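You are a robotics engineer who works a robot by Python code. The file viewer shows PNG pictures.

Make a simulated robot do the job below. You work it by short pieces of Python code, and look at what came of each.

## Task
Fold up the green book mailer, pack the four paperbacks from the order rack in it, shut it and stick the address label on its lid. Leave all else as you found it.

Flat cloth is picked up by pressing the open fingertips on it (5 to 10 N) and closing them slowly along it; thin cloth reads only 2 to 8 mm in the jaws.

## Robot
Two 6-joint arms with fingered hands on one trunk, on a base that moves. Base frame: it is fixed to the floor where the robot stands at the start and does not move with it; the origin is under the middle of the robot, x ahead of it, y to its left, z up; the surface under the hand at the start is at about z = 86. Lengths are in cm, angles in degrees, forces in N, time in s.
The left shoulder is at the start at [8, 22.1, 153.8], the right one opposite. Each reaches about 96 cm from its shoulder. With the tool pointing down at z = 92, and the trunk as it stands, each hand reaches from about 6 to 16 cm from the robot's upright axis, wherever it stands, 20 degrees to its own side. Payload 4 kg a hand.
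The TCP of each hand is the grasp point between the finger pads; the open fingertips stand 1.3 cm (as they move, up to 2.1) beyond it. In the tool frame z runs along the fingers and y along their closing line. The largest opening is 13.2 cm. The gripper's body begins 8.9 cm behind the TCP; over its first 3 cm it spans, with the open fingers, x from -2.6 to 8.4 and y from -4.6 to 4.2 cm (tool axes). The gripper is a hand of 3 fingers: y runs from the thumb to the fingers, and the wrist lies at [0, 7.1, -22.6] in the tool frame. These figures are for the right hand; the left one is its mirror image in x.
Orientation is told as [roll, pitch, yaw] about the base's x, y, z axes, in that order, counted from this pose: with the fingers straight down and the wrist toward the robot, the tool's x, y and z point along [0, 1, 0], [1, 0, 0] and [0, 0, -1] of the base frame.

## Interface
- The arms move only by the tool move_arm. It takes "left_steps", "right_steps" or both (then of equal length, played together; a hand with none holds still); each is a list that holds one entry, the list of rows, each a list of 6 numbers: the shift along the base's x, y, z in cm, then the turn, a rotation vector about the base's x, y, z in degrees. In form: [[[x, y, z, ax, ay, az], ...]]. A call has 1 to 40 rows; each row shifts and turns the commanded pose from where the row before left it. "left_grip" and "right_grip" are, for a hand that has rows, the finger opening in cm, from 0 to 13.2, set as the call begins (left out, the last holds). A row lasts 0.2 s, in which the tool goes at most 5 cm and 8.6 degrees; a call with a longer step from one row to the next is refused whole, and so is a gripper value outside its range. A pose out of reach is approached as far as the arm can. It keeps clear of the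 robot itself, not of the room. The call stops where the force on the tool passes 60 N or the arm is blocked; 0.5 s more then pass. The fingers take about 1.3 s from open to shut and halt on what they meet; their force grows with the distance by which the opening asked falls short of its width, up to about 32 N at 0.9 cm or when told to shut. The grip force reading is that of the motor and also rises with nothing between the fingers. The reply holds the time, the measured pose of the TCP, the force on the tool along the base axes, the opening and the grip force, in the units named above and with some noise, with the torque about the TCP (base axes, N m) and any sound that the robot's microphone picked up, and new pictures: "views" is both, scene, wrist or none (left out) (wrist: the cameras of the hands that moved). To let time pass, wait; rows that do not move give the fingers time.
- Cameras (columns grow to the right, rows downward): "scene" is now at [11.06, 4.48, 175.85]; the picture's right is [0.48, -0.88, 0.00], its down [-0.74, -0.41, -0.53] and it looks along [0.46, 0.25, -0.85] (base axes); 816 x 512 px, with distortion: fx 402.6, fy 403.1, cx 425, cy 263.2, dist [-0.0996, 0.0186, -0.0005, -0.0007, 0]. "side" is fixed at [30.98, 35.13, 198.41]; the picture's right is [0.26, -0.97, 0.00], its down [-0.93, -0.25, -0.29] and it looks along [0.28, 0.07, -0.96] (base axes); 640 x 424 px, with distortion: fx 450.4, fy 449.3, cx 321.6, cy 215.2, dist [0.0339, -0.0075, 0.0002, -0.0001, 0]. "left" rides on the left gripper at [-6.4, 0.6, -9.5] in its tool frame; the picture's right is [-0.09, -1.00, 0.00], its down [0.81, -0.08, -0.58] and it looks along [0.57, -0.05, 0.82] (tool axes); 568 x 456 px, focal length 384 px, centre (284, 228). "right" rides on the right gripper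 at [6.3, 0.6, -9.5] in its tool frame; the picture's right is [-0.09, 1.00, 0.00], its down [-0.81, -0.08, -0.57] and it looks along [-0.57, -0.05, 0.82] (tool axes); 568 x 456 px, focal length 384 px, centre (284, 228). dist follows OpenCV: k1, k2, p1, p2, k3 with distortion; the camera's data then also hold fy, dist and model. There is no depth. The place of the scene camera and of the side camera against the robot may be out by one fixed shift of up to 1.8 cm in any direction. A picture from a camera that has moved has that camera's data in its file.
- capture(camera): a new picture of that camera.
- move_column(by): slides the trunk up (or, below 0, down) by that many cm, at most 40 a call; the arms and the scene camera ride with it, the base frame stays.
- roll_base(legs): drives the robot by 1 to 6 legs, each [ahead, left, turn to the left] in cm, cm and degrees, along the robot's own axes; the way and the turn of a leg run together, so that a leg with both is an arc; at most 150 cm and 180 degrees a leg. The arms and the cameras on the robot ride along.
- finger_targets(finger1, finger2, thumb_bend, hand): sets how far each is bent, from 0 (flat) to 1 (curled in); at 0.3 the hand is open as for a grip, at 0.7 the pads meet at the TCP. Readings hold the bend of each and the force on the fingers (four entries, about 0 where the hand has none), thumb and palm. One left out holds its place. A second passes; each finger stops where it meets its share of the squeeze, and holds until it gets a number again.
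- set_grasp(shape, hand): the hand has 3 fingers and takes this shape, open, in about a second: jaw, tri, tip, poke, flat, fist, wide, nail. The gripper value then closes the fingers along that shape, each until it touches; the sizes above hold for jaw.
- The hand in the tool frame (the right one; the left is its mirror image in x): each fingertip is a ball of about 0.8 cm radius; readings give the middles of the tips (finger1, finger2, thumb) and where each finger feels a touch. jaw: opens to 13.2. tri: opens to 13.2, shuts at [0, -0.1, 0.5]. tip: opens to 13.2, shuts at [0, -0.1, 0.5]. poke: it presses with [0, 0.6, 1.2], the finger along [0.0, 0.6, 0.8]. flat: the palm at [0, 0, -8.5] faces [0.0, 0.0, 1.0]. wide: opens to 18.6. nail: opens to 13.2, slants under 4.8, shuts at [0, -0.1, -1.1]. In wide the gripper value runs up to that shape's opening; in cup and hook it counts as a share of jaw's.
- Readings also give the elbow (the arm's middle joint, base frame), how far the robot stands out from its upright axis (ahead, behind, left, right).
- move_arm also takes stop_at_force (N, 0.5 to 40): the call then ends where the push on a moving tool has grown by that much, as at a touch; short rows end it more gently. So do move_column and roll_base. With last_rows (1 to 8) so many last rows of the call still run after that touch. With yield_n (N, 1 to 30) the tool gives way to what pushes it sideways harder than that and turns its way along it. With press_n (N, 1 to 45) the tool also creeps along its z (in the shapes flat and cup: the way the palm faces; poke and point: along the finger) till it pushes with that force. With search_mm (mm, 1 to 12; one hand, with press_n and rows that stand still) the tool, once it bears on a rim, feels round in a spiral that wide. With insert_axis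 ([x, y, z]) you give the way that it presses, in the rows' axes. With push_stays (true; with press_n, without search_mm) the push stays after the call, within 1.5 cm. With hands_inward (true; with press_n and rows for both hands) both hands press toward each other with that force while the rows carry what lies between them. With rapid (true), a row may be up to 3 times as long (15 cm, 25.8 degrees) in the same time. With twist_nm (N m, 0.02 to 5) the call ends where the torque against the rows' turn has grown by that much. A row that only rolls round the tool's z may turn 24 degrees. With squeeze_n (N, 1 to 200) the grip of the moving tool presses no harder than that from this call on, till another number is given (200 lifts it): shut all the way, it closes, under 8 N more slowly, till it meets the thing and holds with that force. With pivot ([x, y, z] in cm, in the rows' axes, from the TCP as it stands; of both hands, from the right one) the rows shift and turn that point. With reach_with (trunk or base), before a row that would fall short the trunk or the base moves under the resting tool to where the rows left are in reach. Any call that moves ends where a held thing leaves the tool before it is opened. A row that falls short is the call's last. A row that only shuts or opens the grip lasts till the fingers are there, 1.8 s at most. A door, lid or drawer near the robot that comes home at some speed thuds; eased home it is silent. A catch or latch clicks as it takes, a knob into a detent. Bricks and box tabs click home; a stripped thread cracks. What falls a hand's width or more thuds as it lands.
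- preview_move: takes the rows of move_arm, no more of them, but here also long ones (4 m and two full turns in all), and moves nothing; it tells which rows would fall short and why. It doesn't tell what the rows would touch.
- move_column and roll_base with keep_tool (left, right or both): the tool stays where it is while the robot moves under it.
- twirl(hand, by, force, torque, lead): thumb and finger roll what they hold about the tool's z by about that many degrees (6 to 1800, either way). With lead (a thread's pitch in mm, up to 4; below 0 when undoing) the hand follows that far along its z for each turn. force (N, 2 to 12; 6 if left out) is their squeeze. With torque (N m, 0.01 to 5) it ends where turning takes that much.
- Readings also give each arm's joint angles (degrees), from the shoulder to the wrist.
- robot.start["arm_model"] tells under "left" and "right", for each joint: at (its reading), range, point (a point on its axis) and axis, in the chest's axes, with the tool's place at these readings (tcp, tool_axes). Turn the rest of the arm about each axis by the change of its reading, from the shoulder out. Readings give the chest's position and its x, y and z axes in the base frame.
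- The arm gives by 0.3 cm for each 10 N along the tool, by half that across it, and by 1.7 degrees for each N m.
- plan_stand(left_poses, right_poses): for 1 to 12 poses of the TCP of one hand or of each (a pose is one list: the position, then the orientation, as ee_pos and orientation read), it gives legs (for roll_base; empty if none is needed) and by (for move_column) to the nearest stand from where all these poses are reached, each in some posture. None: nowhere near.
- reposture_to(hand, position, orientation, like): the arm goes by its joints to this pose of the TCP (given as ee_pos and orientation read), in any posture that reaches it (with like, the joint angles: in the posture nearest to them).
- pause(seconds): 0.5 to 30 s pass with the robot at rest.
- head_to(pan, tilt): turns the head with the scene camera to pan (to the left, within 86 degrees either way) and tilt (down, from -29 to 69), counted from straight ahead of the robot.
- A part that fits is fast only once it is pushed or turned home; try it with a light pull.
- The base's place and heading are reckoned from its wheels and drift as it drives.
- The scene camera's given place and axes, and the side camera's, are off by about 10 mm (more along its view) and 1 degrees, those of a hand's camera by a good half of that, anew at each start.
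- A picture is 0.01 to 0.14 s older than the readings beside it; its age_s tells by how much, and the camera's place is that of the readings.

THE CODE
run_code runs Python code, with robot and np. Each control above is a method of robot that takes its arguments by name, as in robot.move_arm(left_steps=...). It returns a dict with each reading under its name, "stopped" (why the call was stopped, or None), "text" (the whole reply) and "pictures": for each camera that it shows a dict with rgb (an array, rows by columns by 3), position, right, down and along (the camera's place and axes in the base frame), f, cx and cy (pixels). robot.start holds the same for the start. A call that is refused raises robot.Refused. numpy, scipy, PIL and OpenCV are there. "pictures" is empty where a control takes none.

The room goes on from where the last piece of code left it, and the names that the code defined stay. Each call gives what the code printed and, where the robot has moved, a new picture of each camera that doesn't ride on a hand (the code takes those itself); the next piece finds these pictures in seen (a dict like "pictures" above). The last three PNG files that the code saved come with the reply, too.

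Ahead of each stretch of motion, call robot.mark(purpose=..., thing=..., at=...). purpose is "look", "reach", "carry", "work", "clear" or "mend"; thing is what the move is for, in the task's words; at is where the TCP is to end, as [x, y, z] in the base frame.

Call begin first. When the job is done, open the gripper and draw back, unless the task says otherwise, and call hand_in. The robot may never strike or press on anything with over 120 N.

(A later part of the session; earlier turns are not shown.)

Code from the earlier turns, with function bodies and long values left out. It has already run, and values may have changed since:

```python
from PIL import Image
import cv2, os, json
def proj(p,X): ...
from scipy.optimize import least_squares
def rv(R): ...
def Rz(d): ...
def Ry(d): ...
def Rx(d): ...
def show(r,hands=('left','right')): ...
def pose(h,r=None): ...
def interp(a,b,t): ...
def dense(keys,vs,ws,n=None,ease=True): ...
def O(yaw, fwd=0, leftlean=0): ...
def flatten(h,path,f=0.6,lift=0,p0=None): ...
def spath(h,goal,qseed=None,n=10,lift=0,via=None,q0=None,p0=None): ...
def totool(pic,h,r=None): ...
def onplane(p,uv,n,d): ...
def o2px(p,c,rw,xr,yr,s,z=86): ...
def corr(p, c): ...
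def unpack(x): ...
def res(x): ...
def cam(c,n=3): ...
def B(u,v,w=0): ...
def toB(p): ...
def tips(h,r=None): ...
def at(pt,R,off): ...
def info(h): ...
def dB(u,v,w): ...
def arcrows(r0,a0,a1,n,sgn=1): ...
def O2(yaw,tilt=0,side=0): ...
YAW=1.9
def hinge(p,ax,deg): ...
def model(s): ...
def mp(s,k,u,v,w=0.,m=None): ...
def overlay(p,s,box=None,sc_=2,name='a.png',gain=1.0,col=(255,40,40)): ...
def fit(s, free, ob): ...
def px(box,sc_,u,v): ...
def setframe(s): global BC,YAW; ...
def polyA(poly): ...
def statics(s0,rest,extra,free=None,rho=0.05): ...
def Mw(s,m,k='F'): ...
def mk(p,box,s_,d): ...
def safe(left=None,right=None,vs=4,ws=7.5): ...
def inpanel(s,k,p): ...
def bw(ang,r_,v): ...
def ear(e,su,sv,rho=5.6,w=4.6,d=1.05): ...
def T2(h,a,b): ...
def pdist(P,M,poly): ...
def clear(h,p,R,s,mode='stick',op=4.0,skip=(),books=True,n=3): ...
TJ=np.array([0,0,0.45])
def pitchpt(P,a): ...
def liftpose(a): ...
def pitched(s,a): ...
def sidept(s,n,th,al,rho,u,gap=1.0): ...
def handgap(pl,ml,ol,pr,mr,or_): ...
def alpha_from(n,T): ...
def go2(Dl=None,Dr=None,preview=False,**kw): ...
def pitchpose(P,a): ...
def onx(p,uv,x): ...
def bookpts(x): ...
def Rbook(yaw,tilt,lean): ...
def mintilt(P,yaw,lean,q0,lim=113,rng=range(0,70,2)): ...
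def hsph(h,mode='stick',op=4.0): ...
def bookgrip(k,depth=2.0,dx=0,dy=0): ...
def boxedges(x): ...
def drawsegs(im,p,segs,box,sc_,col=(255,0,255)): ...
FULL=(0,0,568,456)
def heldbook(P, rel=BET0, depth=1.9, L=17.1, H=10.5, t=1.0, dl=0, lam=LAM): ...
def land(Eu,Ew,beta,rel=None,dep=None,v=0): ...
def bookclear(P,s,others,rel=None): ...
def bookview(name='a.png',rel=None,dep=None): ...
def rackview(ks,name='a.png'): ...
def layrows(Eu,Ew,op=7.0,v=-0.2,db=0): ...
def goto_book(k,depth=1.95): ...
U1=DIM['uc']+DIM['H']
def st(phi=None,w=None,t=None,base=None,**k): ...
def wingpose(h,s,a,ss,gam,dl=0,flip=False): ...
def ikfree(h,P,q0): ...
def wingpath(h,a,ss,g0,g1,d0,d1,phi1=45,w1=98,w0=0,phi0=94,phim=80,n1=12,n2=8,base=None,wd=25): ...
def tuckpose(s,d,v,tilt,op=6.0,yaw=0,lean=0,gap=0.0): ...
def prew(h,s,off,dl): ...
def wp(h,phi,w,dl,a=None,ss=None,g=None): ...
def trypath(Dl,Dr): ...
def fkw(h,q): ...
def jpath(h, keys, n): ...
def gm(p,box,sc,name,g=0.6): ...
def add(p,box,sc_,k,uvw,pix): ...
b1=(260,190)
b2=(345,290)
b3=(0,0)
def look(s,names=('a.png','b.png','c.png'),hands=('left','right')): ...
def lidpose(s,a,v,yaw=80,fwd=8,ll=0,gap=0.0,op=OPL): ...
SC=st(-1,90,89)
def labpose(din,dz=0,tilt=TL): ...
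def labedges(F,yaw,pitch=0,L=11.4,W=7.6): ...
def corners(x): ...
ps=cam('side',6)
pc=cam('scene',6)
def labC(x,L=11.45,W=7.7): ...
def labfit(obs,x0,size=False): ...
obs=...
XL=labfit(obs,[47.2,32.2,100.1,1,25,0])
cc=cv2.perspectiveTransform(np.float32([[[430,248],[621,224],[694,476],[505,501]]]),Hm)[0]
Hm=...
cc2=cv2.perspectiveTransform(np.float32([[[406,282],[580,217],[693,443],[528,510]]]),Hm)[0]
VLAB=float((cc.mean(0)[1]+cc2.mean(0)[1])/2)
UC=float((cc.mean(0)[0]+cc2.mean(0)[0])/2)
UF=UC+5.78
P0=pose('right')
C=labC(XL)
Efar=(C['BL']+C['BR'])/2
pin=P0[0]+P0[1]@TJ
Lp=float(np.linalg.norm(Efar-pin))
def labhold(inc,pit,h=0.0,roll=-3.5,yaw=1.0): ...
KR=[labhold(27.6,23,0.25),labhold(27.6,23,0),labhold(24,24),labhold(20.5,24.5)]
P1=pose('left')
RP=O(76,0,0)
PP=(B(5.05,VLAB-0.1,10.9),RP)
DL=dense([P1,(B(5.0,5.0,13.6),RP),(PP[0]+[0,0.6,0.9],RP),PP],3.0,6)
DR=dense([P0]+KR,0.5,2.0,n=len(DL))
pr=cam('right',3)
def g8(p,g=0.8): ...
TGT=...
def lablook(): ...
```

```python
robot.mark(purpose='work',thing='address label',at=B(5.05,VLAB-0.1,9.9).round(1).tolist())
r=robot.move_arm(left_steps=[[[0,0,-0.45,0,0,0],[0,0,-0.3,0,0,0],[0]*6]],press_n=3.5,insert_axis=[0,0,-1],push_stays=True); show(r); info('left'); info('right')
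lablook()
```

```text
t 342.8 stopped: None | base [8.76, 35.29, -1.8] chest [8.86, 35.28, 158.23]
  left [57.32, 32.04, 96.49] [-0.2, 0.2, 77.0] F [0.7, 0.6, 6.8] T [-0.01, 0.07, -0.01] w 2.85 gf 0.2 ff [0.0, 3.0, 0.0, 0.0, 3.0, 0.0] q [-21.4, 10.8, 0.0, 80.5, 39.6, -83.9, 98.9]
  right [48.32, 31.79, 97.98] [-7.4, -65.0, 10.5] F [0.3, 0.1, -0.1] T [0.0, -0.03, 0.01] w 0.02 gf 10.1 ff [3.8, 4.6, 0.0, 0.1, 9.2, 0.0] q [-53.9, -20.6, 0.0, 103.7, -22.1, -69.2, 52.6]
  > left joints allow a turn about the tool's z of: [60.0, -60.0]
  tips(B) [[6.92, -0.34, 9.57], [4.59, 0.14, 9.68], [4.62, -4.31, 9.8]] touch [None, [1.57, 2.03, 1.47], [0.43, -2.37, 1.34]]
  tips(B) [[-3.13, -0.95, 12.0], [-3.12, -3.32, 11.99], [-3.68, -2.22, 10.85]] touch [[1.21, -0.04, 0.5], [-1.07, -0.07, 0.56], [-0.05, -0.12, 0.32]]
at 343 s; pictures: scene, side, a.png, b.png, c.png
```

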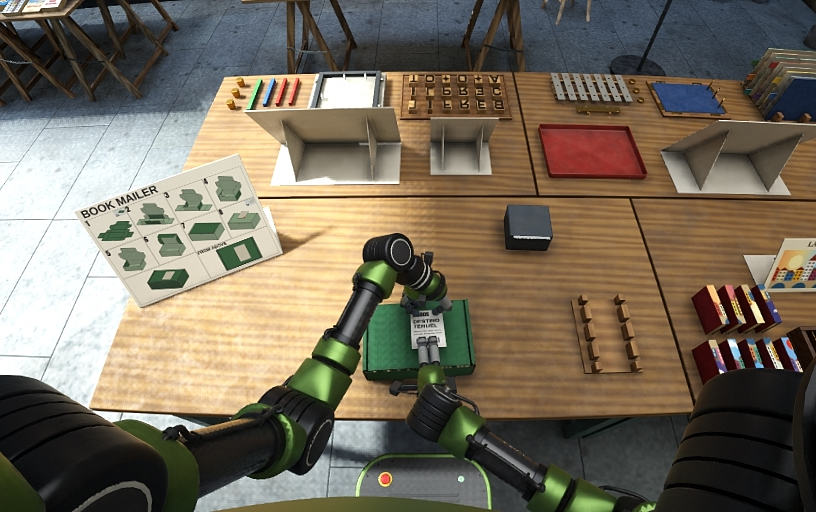

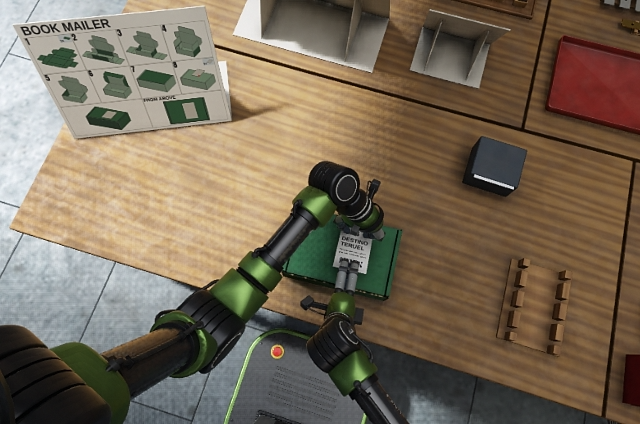

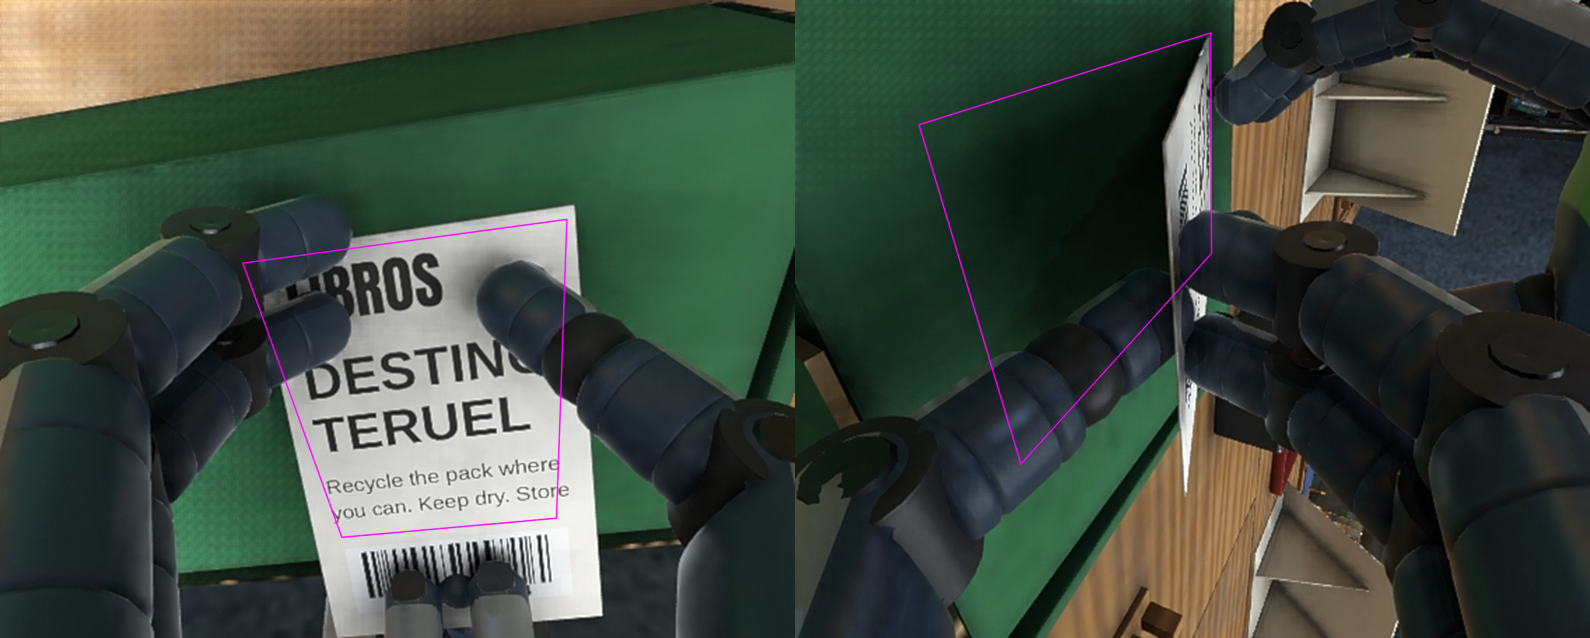

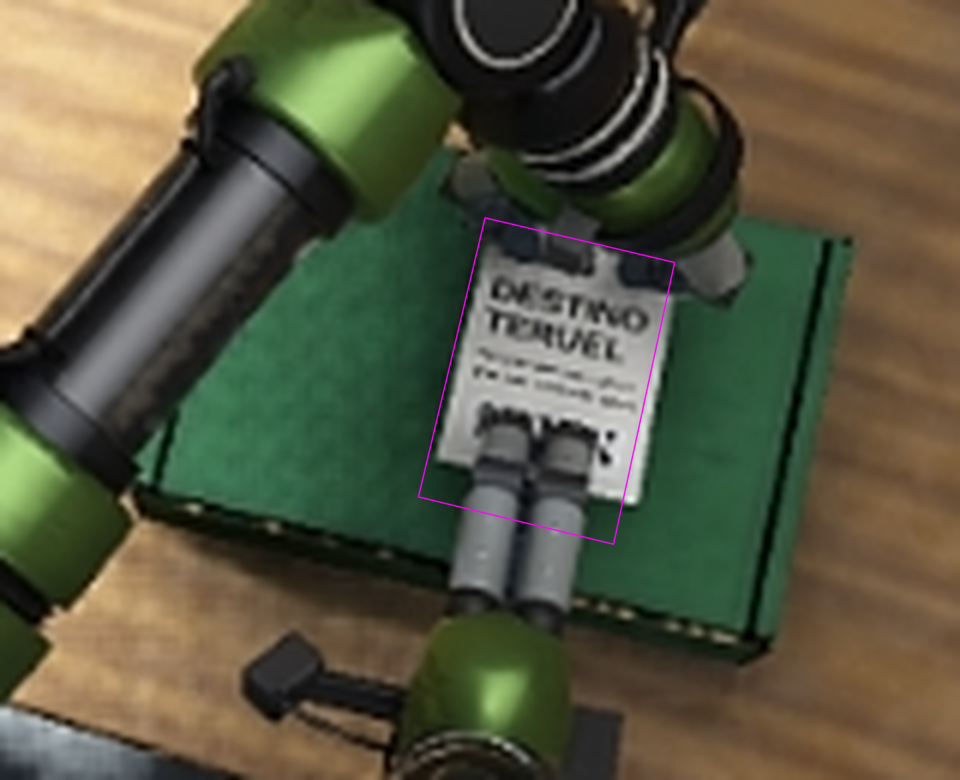

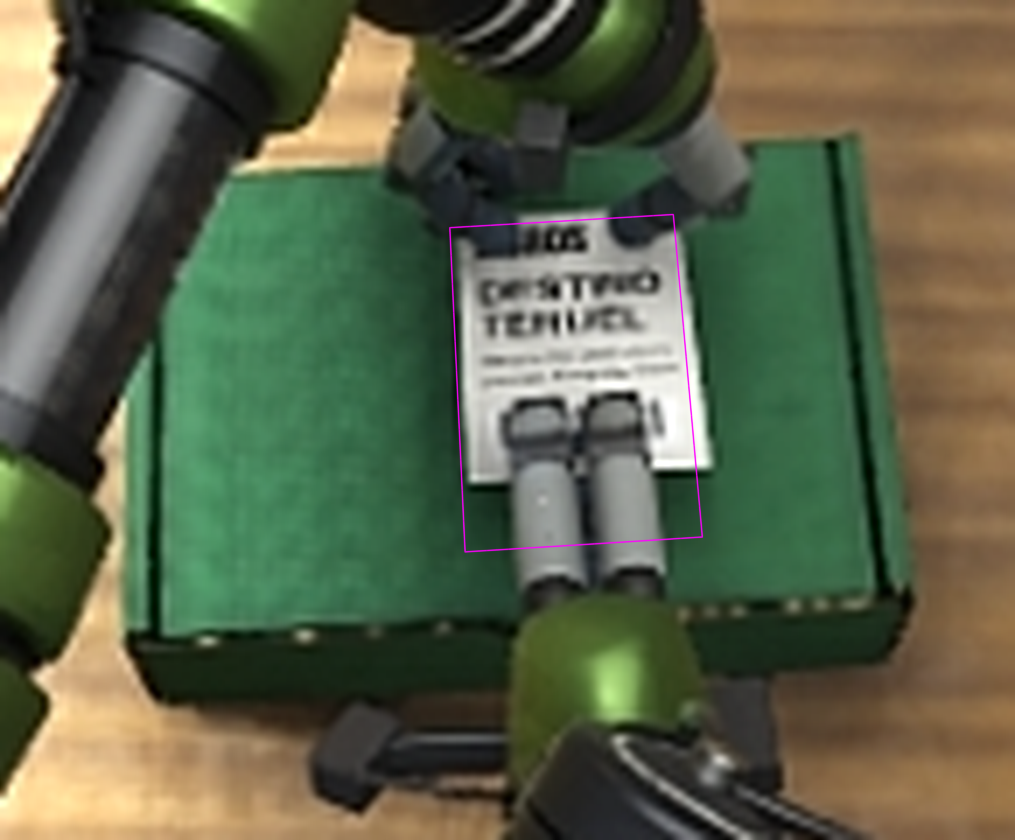

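```python
P0=pose('right')
offs=[(0,0,0.2),(-0.15,0,0.35),(-0.7,0,0.4),(-1.4,0,0.35),(-2.1,0,0.25),(-2.8,0,0.1),(-3.6,0,0),(-4.6,-0.3,0),(-5.3,-0.8,0.1)]
D=[(P0[0]+dB(*o),P0[1]) for o in offs]
print([clear('right',*P,SC,'jaw',1.3,books=False,n=1)[0] for P in D])
go2(None,D,preview=True)
robot.mark(purpose='clear',thing='address label',at=D[-1][0].round(1).tolist())
r=go2(None,D,right_grip=1.3); show(r,('left',)); info('left'); info('right')
lablook()
```

```text
[('lid:thumb', 0.6), ('F:thumb', 0.8), ('F:thumb', 0.8), ('F:thumb', 0.7), ('F:thumb', 0.6), ('F:thumb', 0.7), ('F:thumb', 1.0), ('F:thumb', 1.3), ('F:thumb', 1.6)]
right n 9 maxerr 0.02 bad [] min [-63. -26. 104. -24. -71.  52.] max [-53. -20. 107. -22. -69.  62.] end [-63. -26. 107. -24. -71.  62.] step 2.0
t 345.3 stopped: None | base [8.76, 35.29, -1.8] chest [8.81, 35.27, 158.14]
  right [43.07, 31.06, 97.87] [-7.4, -65.1, 10.3] F [-0.1, -0.6, -0.3] T [-0.02, 0.01, 0.04] w 1.35 gf 0.1 ff [0.0, 0.1, 0.0, 0.0, 0.0, 0.1] q [-64.2, -25.8, 0.0, 107.2, -24.2, -71.6, 63.3]
  > right joints allow a turn about the tool's z of: [70.0, -260.0]
t 345.3 stopped: None | base [8.76, 35.29, -1.8] chest [8.81, 35.27, 158.14]
  left [57.39, 32.0, 95.88] [-0.1, 0.1, 77.0] F [-0.5, 0.3, 0.5] T [0.04, 0.02, -0.01] w 2.82 gf 0.0 ff [0.1, 0.0, 0.1, 0.0, 0.0, 0.1] q [-21.5, 10.7, 0.0, 79.8, 39.5, -83.4, 98.5]
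  > right joints allow a turn about the tool's z of: [70.0, -260.0]
  tips(B) [[6.99, -0.38, 8.96], [4.66, 0.21, 8.92], [4.74, -4.42, 9.17]] touch None
  tips(B) [[-8.06, -1.57, 12.57], [-7.87, -3.94, 12.75], [-9.33, -2.99, 10.1]] touch None
at 345 s; pictures: scene, side, a.png, b.png, c.png
```

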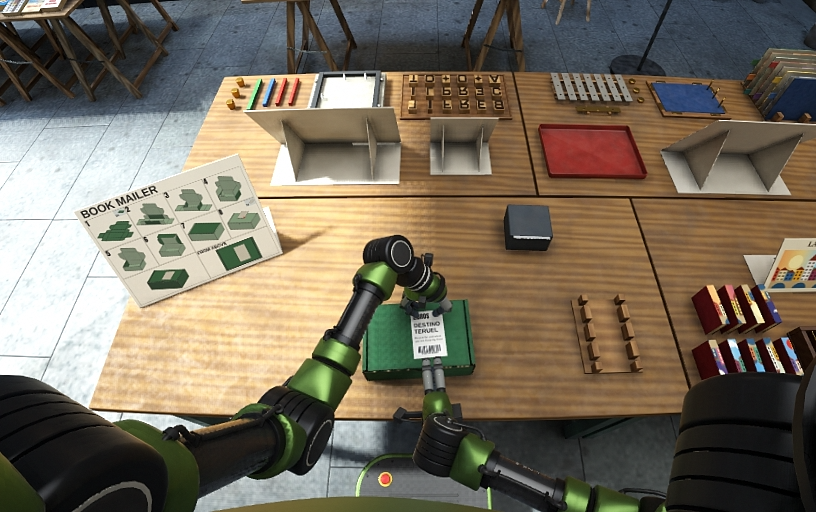

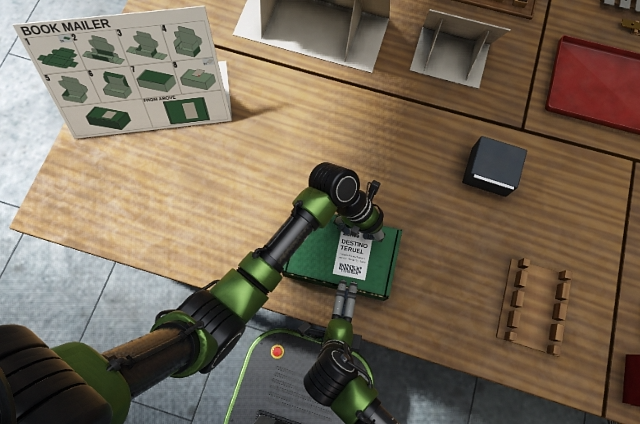

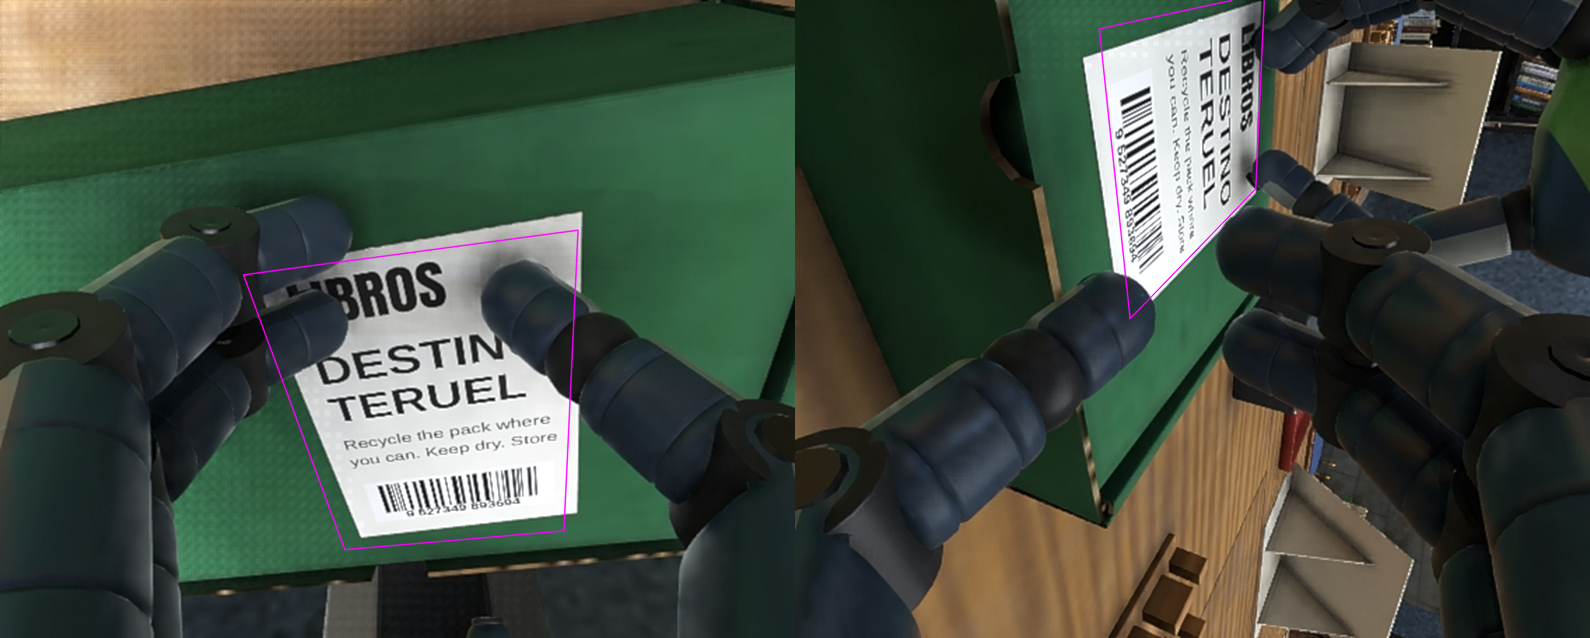

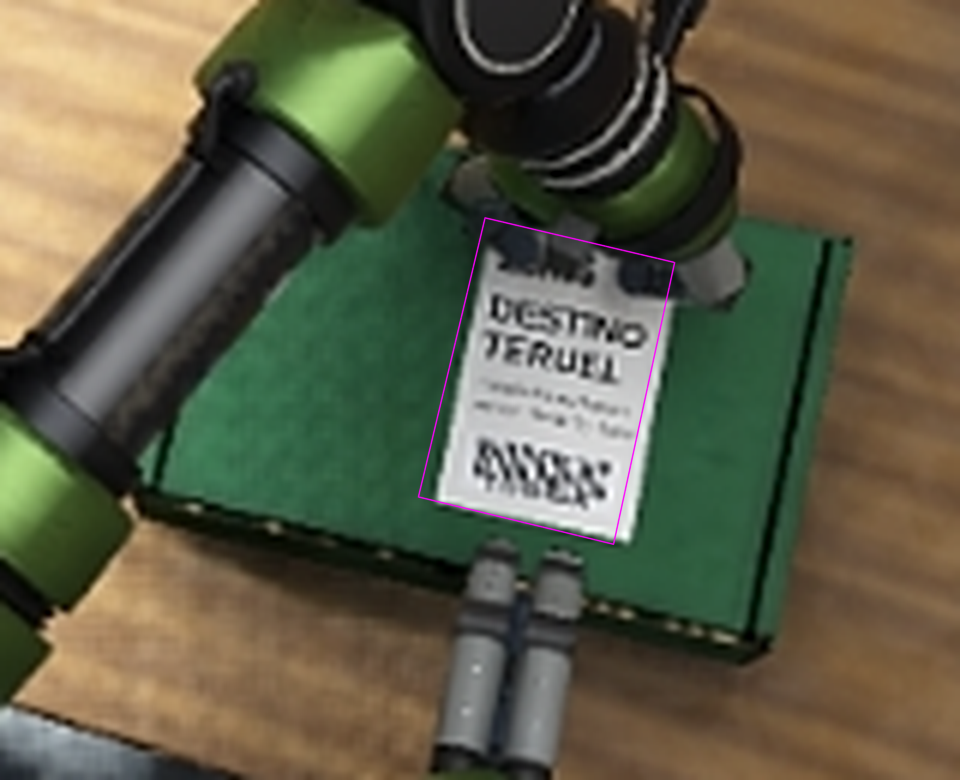

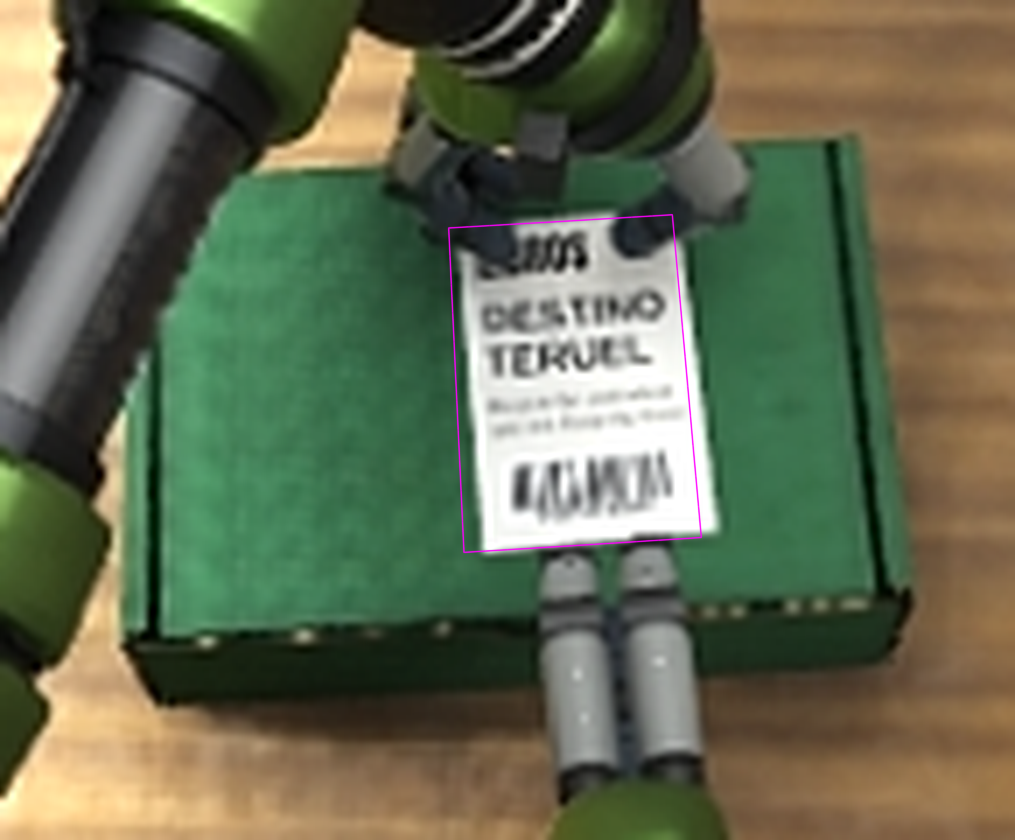

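```python
P0=pose('right')
PRE_=(np.array([47.0,8.0,103.0]),Rbook(0,52,0))
KR=[(P0[0]+dB(-0.8,-4,2.0),interp(P0,PRE_,0.2)[1]),(np.array([44.0,17,102.0]),interp(P0,PRE_,0.7)[1]),PRE_]
D=dense([P0]+KR,4.0,7)
print([clear('right',*P,SC,'jaw',min(6,1.3+1.5*i),books=False,n=1)[0] for i,P in enumerate(D)])
go2(None,D,preview=True)
robot.mark(purpose='clear',thing='address label',at=PRE_[0].round(1).tolist())
r=go2(None,D,right_grip=6.0); show(r,('left',)); info('left')
```

```text
[('F:thumb', 2.2), ('F:thumb', 3.2), ('F:thumb', 3.3), ('oR:thumb', 3.8), ('oR:thumb', 6.0), ('oR:thumb', 8.7), ('oR:thumb', 11.8), ('table:thumb', 12.9)]
right n 8 maxerr 0.01 bad [] min [-61. -37. 110. -23. -82. -15.] max [ 12. -28. 125.   3. -71.  60.] end [ 12. -30. 124.   3. -82. -15.] step 15.0
t 347.5 stopped: None | base [8.76, 35.29, -1.8] chest [8.86, 35.16, 158.31]
  right [46.94, 8.01, 103.15] [0.1, -52.1, 0.5] F [0.1, 1.2, 1.1] T [0.01, 0.0, 0.0] w 5.94 gf 0.1 ff [0.0, 0.0, 0.0, 0.0, 0.0, 0.0] q [13.4, -31.1, 0.0, 124.9, 3.4, -82.1, -16.2]
  > right joints allow a turn about the tool's z of: [10.0, -140.0]
t 347.5 stopped: None | base [8.76, 35.29, -1.8] chest [8.86, 35.16, 158.31]
  left [57.31, 32.05, 95.83] [-0.1, -0.1, 77.0] F [0.0, 0.9, 4.1] T [0.08, -0.02, 0.01] w 2.9 gf 0.0 ff [0.9, 2.7, 0.1, 0.1, 0.4, 0.1] q [-21.4, 10.8, 0.0, 79.5, 39.4, -83.1, 98.3]
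  > right joints allow a turn about the tool's z of: [10.0, -140.0]
  tips(B) [[6.92, -0.29, 9.06], [4.58, 0.26, 9.09], [4.67, -4.37, 9.12]] touch [[-1.62, 2.13, 1.4], [0.73, 2.06, 1.32], [-0.5, -2.52, 1.42]]
at 348 s; pictures: scene, side
```

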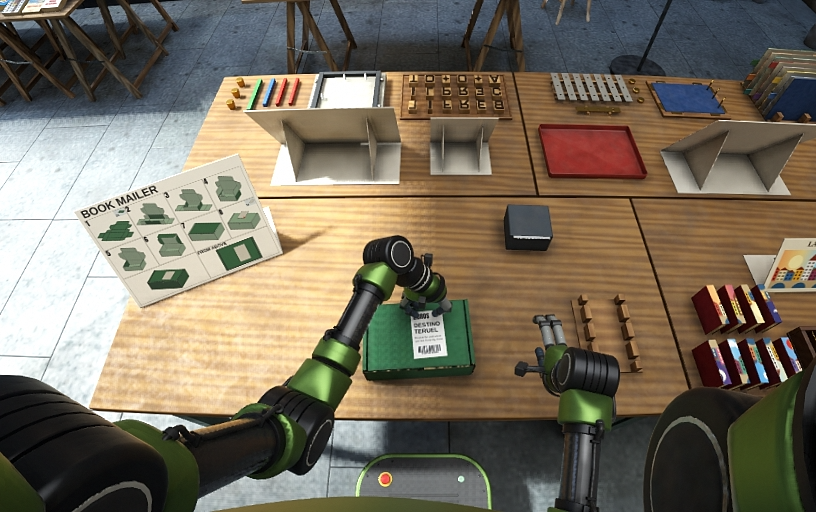

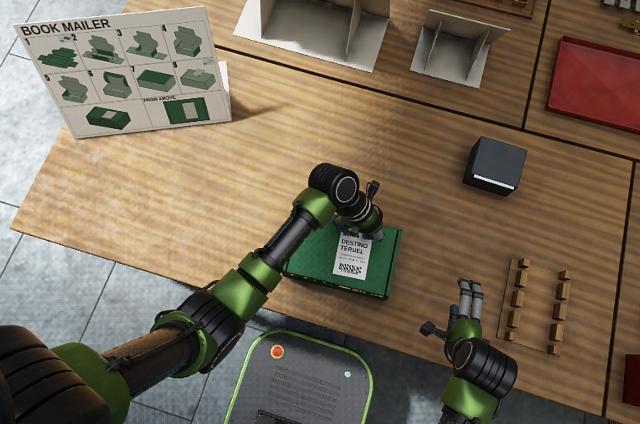

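```python
def dab(u,v=-2.3,F=12,hop=True):
    if hop:
        P0=pose('left'); wz=9.55-0.0175*(5-u)
        tgt=B(u,v,wz+0.12)
        robot.mark(purpose='work',thing='address label',at=B(u,v,wz).round(1).tolist())
        D=[(P0[0]+[0,0,0.8],RP),((P0[0]*0.65+tgt*0.35)+[0,0,1.3],RP),((P0[0]*0.15+tgt*0.85)+[0,0,1.1],RP),(tgt+[0,0,0.4],RP),(tgt,RP)]
        go2(D,None)
    else: robot.mark(purpose='work',thing='address label',at=pose('left')[0].round(1).tolist())
    r=robot.move_arm(left_steps=[[[0]*6]*5],press_n=F,insert_axis=[0,0,-1]); show(r,('left',)); info('left'); print(r['left_mean force'])
dab(5.05,hop=False)
dab(0.3)
lablook()
```

```text
t 349.0 stopped: None | base [8.76, 35.29, -1.8] chest [8.74, 35.21, 158.1]
  left [57.3, 32.01, 95.85] [-0.3, 0.0, 77.1] F [-2.3, 2.2, 11.0] T [0.07, -0.1, 0.02] w 2.69 gf 0.1 ff [6.1, 1.4, 0.0, 0.0, 3.7, 0.1] q [-21.4, 10.8, 0.0, 79.4, 39.5, -83.0, 98.1]
  > left joints allow a turn about the tool's z of: [60.0, -60.0]
  tips(B) [[6.91, -0.33, 9.08], [4.56, 0.22, 9.1], [4.66, -4.41, 9.14]] touch [[-1.64, 2.14, 1.37], [0.7, 2.13, 1.52], [-0.51, -2.47, 1.46]]
[-1.53, 1.46, 10.31]
t 350.4 stopped: None | base [8.76, 35.29, -1.8] chest [8.84, 35.32, 158.29]
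  left [52.35, 31.85, 95.66] [-0.3, 0.0, 77.1] F [-1.0, 0.9, 8.0] T [0.08, -0.05, 0.01] w 2.85 gf 0.1 ff [2.7, 2.2, 0.0, 0.1, 2.3, 0.0] q [-24.5, 3.8, 0.0, 87.9, 39.0, -82.2, 101.5]
  > left joints allow a turn about the tool's z of: [60.0, -60.0]
t 351.8 stopped: None | base [8.76, 35.29, -1.8] chest [8.66, 35.25, 158.16]
  left [52.36, 31.84, 95.66] [-0.2, -0.2, 77.3] F [-1.8, 0.8, 11.3] T [0.12, -0.15, 0.05] w 2.77 gf 0.0 ff [8.0, 0.3, 0.1, 0.0, 2.3, 0.1] q [-24.5, 3.9, 0.0, 87.8, 38.9, -82.1, 101.7]
  > left joints allow a turn about the tool's z of: [60.0, -60.0]
  tips(B) [[1.96, -0.39, 8.89], [-0.39, 0.15, 8.92], [-0.27, -4.48, 8.94]] touch [[-1.58, 2.17, 1.43], None, [-0.49, -2.46, 1.52]]
[-1.29, 2.23, 11.62]
at 352 s; pictures: scene, side, a.png, b.png, c.png
```

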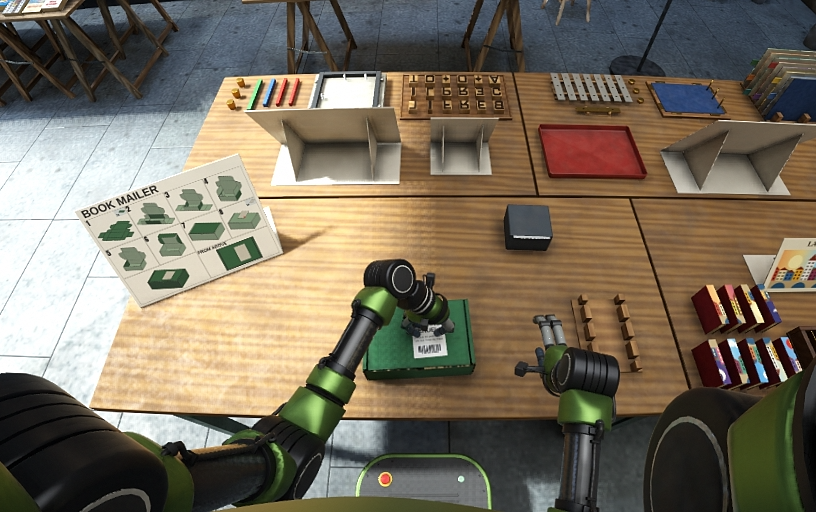

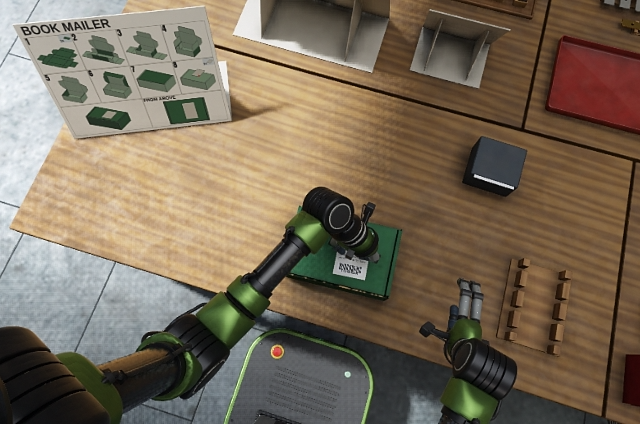

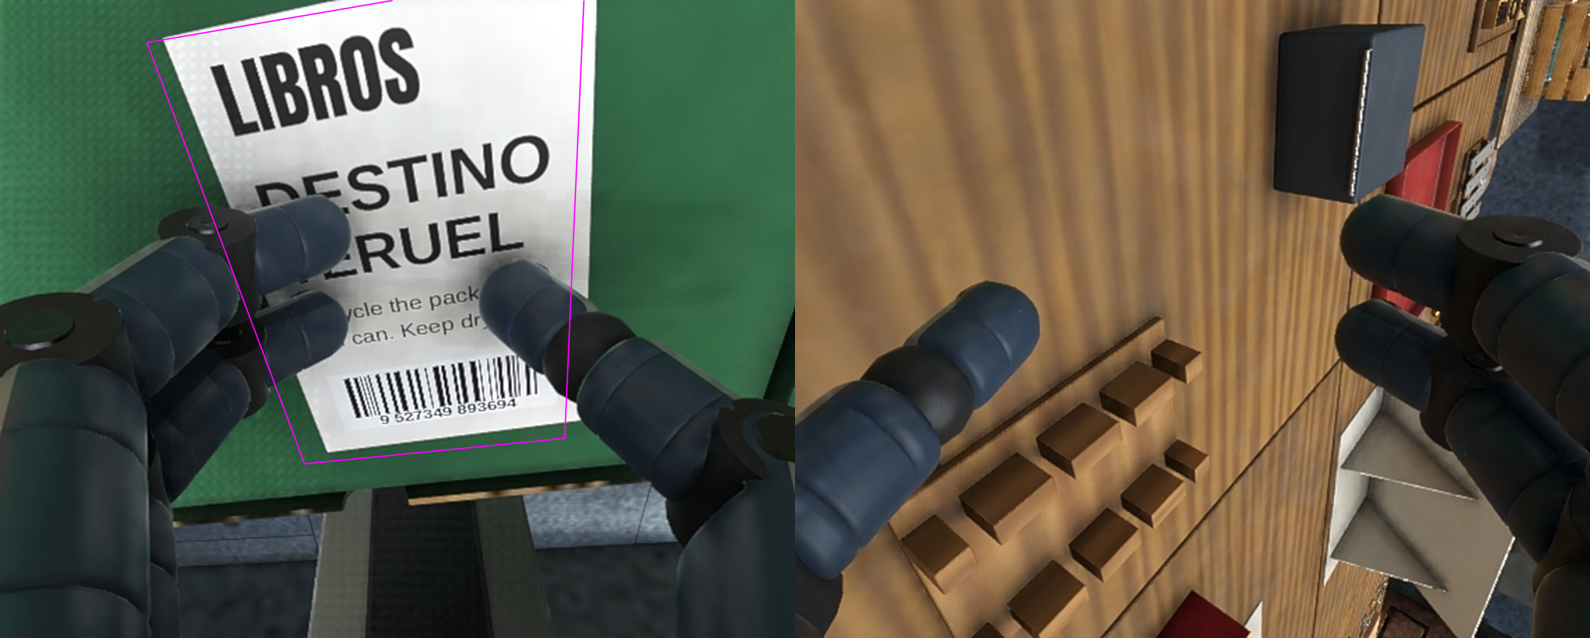

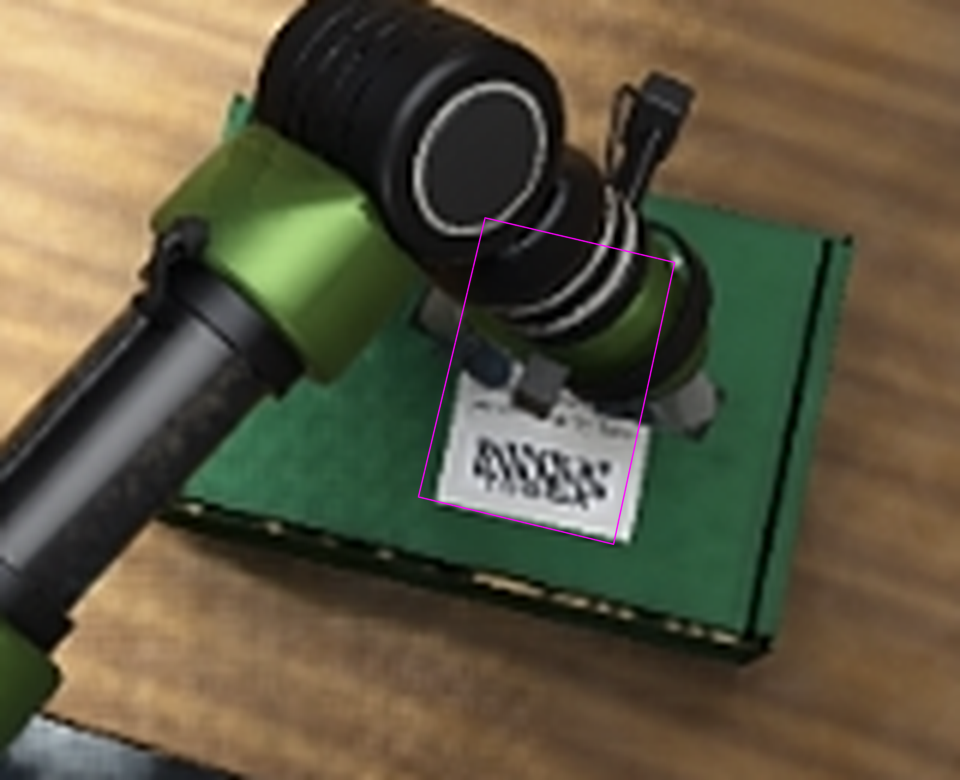

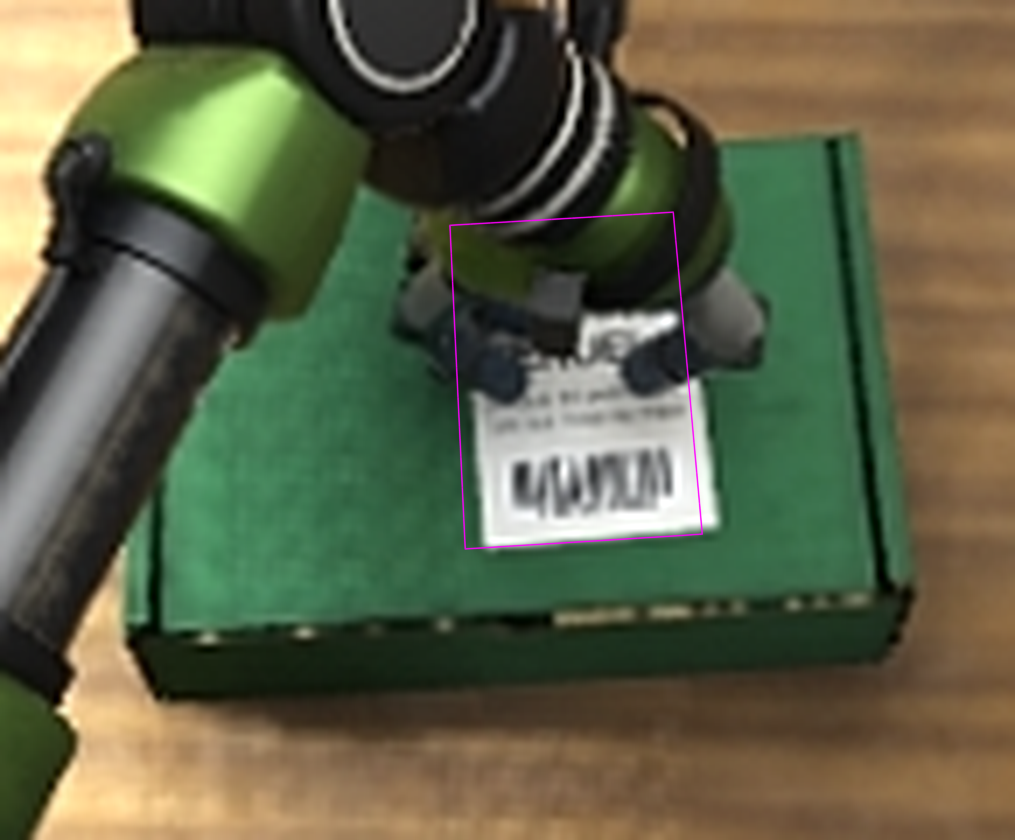

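```python
def dab(u,v=-2.3,F=12):
    P0=pose('left'); wz=9.40-0.02*(0.3-u)
    tgt=B(u,v,wz+0.15)
    robot.mark(purpose='work',thing='address label',at=B(u,v,wz).round(1).tolist())
    D=[(P0[0]+[0,0,0.9],RP),((P0[0]*0.65+tgt*0.35)+[0,0,1.4],RP),((P0[0]*0.15+tgt*0.85)+[0,0,1.1],RP),(tgt+[0,0,0.45],RP),(tgt+[0,0,0.1],RP)]
    go2(D,None)
    r=robot.move_arm(left_steps=[[[0]*6]*6],press_n=F,insert_axis=[0,0,-1]); show(r,('left',)); info('left'); print(r['left_mean force'])
dab(-3.9,-2.4)
pA=cam('left',3); psA=cam('side',6); pcA=cam('scene',6)
gm(pA,FULL,1.6,'a.png',1.0)
```

```text
t 353.1 stopped: None | base [8.76, 35.29, -1.8] chest [8.91, 35.25, 158.2]
  left [48.19, 31.61, 95.55] [0.0, 0.1, 77.2] F [-0.5, 0.6, 2.8] T [0.03, -0.04, 0.01] w 2.84 gf 0.1 ff [1.8, 0.6, 0.1, 0.0, 0.6, 0.0] q [-27.7, -1.7, 0.0, 93.9, 38.6, -80.9, 104.6]
  > left joints allow a turn about the tool's z of: [60.0, -50.0]
t 354.6 stopped: None | base [8.76, 35.29, -1.8] chest [8.65, 35.3, 158.28]
  left [48.18, 31.6, 95.53] [-0.3, -0.1, 77.2] F [-1.2, 1.4, 11.7] T [0.13, -0.19, 0.02] w 2.8 gf 0.0 ff [9.2, 0.5, 0.1, 0.0, 1.4, 0.1] q [-27.7, -1.7, 0.0, 93.8, 38.4, -80.6, 104.5]
  > left joints allow a turn about the tool's z of: [60.0, -50.0]
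  tips(B) [[-2.22, -0.55, 8.76], [-4.57, -0.01, 8.79], [-4.46, -4.64, 8.82]] touch [[-1.6, 2.11, 1.4], [0.65, 2.13, 1.48], [-0.49, -2.43, 1.43]]
[-1.09, 1.02, 10.41]
at 355 s; pictures: scene, side, a.png
```

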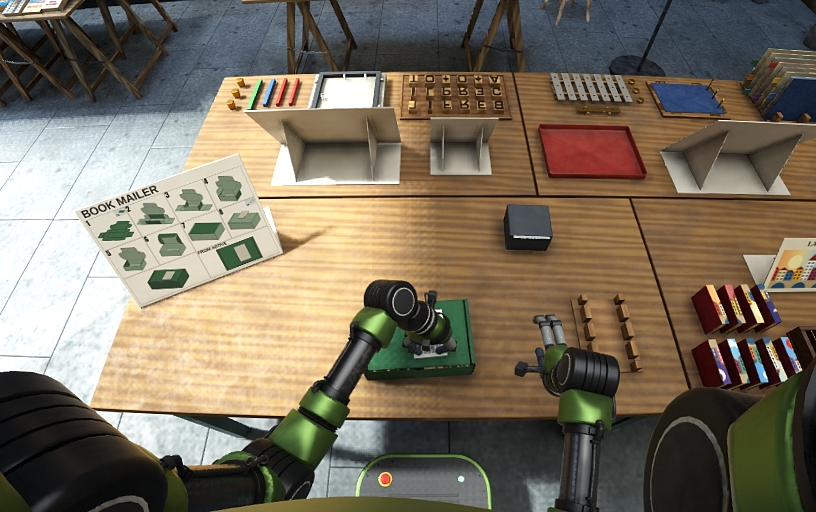

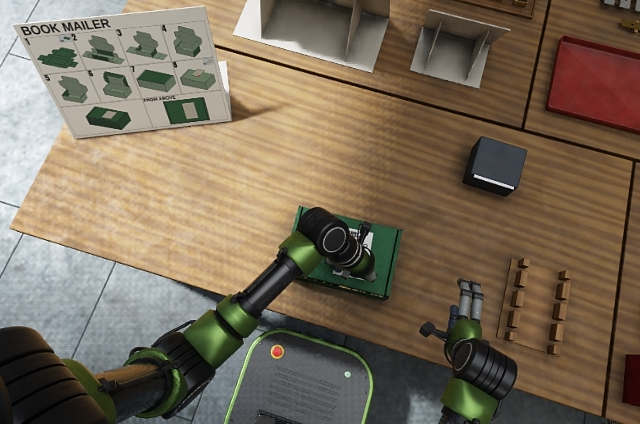

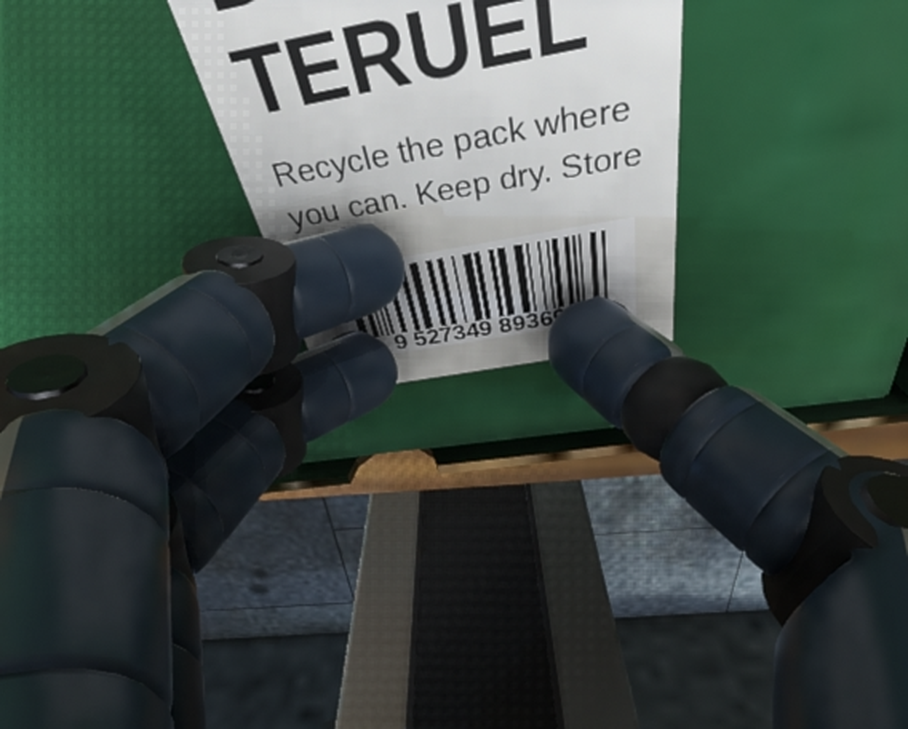

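```python
robot.mark(purpose='work',thing='address label',at=(pose('left')[0]+dB(0,0.6,0.1)).round(1).tolist())
r=robot.move_arm(left_steps=[[[0,0,0.12,0,0,0],[0]*6,[0]*6]+[[*dB(0,0.2,0),0,0,0]]*3+[[0]*6]],press_n=3,insert_axis=[0,0,-1]); show(r,('left',)); info('left')
pB=cam('left',3); psB=cam('side',6); pcB=cam('scene',6)
gm(pB,FULL,1.6,'a.png',1.0)
def c8(p,bx,sc_): return np.array(Image.fromarray(g8(p,0.8)).crop(bx).resize(((bx[2]-bx[0])*sc_,(bx[3]-bx[1])*sc_),Image.LANCZOS))
Image.fromarray(np.hstack([c8(psA,(270,195,415,315),5),c8(psB,(270,195,415,315),5)])).save('b.png')
```

```text
t 356.2 stopped: None | base [8.76, 35.29, -1.8] chest [8.81, 35.22, 158.14]
  left [48.07, 32.28, 95.64] [0.0, 0.1, 77.1] F [0.2, -1.4, 2.8] T [0.01, -0.06, 0.0] w 2.8 gf 0.0 ff [3.1, 0.0, 0.0, 0.0, 0.0, 0.0] q [-26.9, -2.1, 0.0, 94.4, 38.7, -81.4, 104.0]
  > left joints allow a turn about the tool's z of: [50.0, -50.0]
  tips(B) [[-2.39, 0.01, 8.83], [-4.66, 0.68, 8.9], [-4.56, -3.96, 8.93]] touch [[-1.65, 2.11, 1.49], None, None]
at 356 s; pictures: scene, side, a.png, b.png
```

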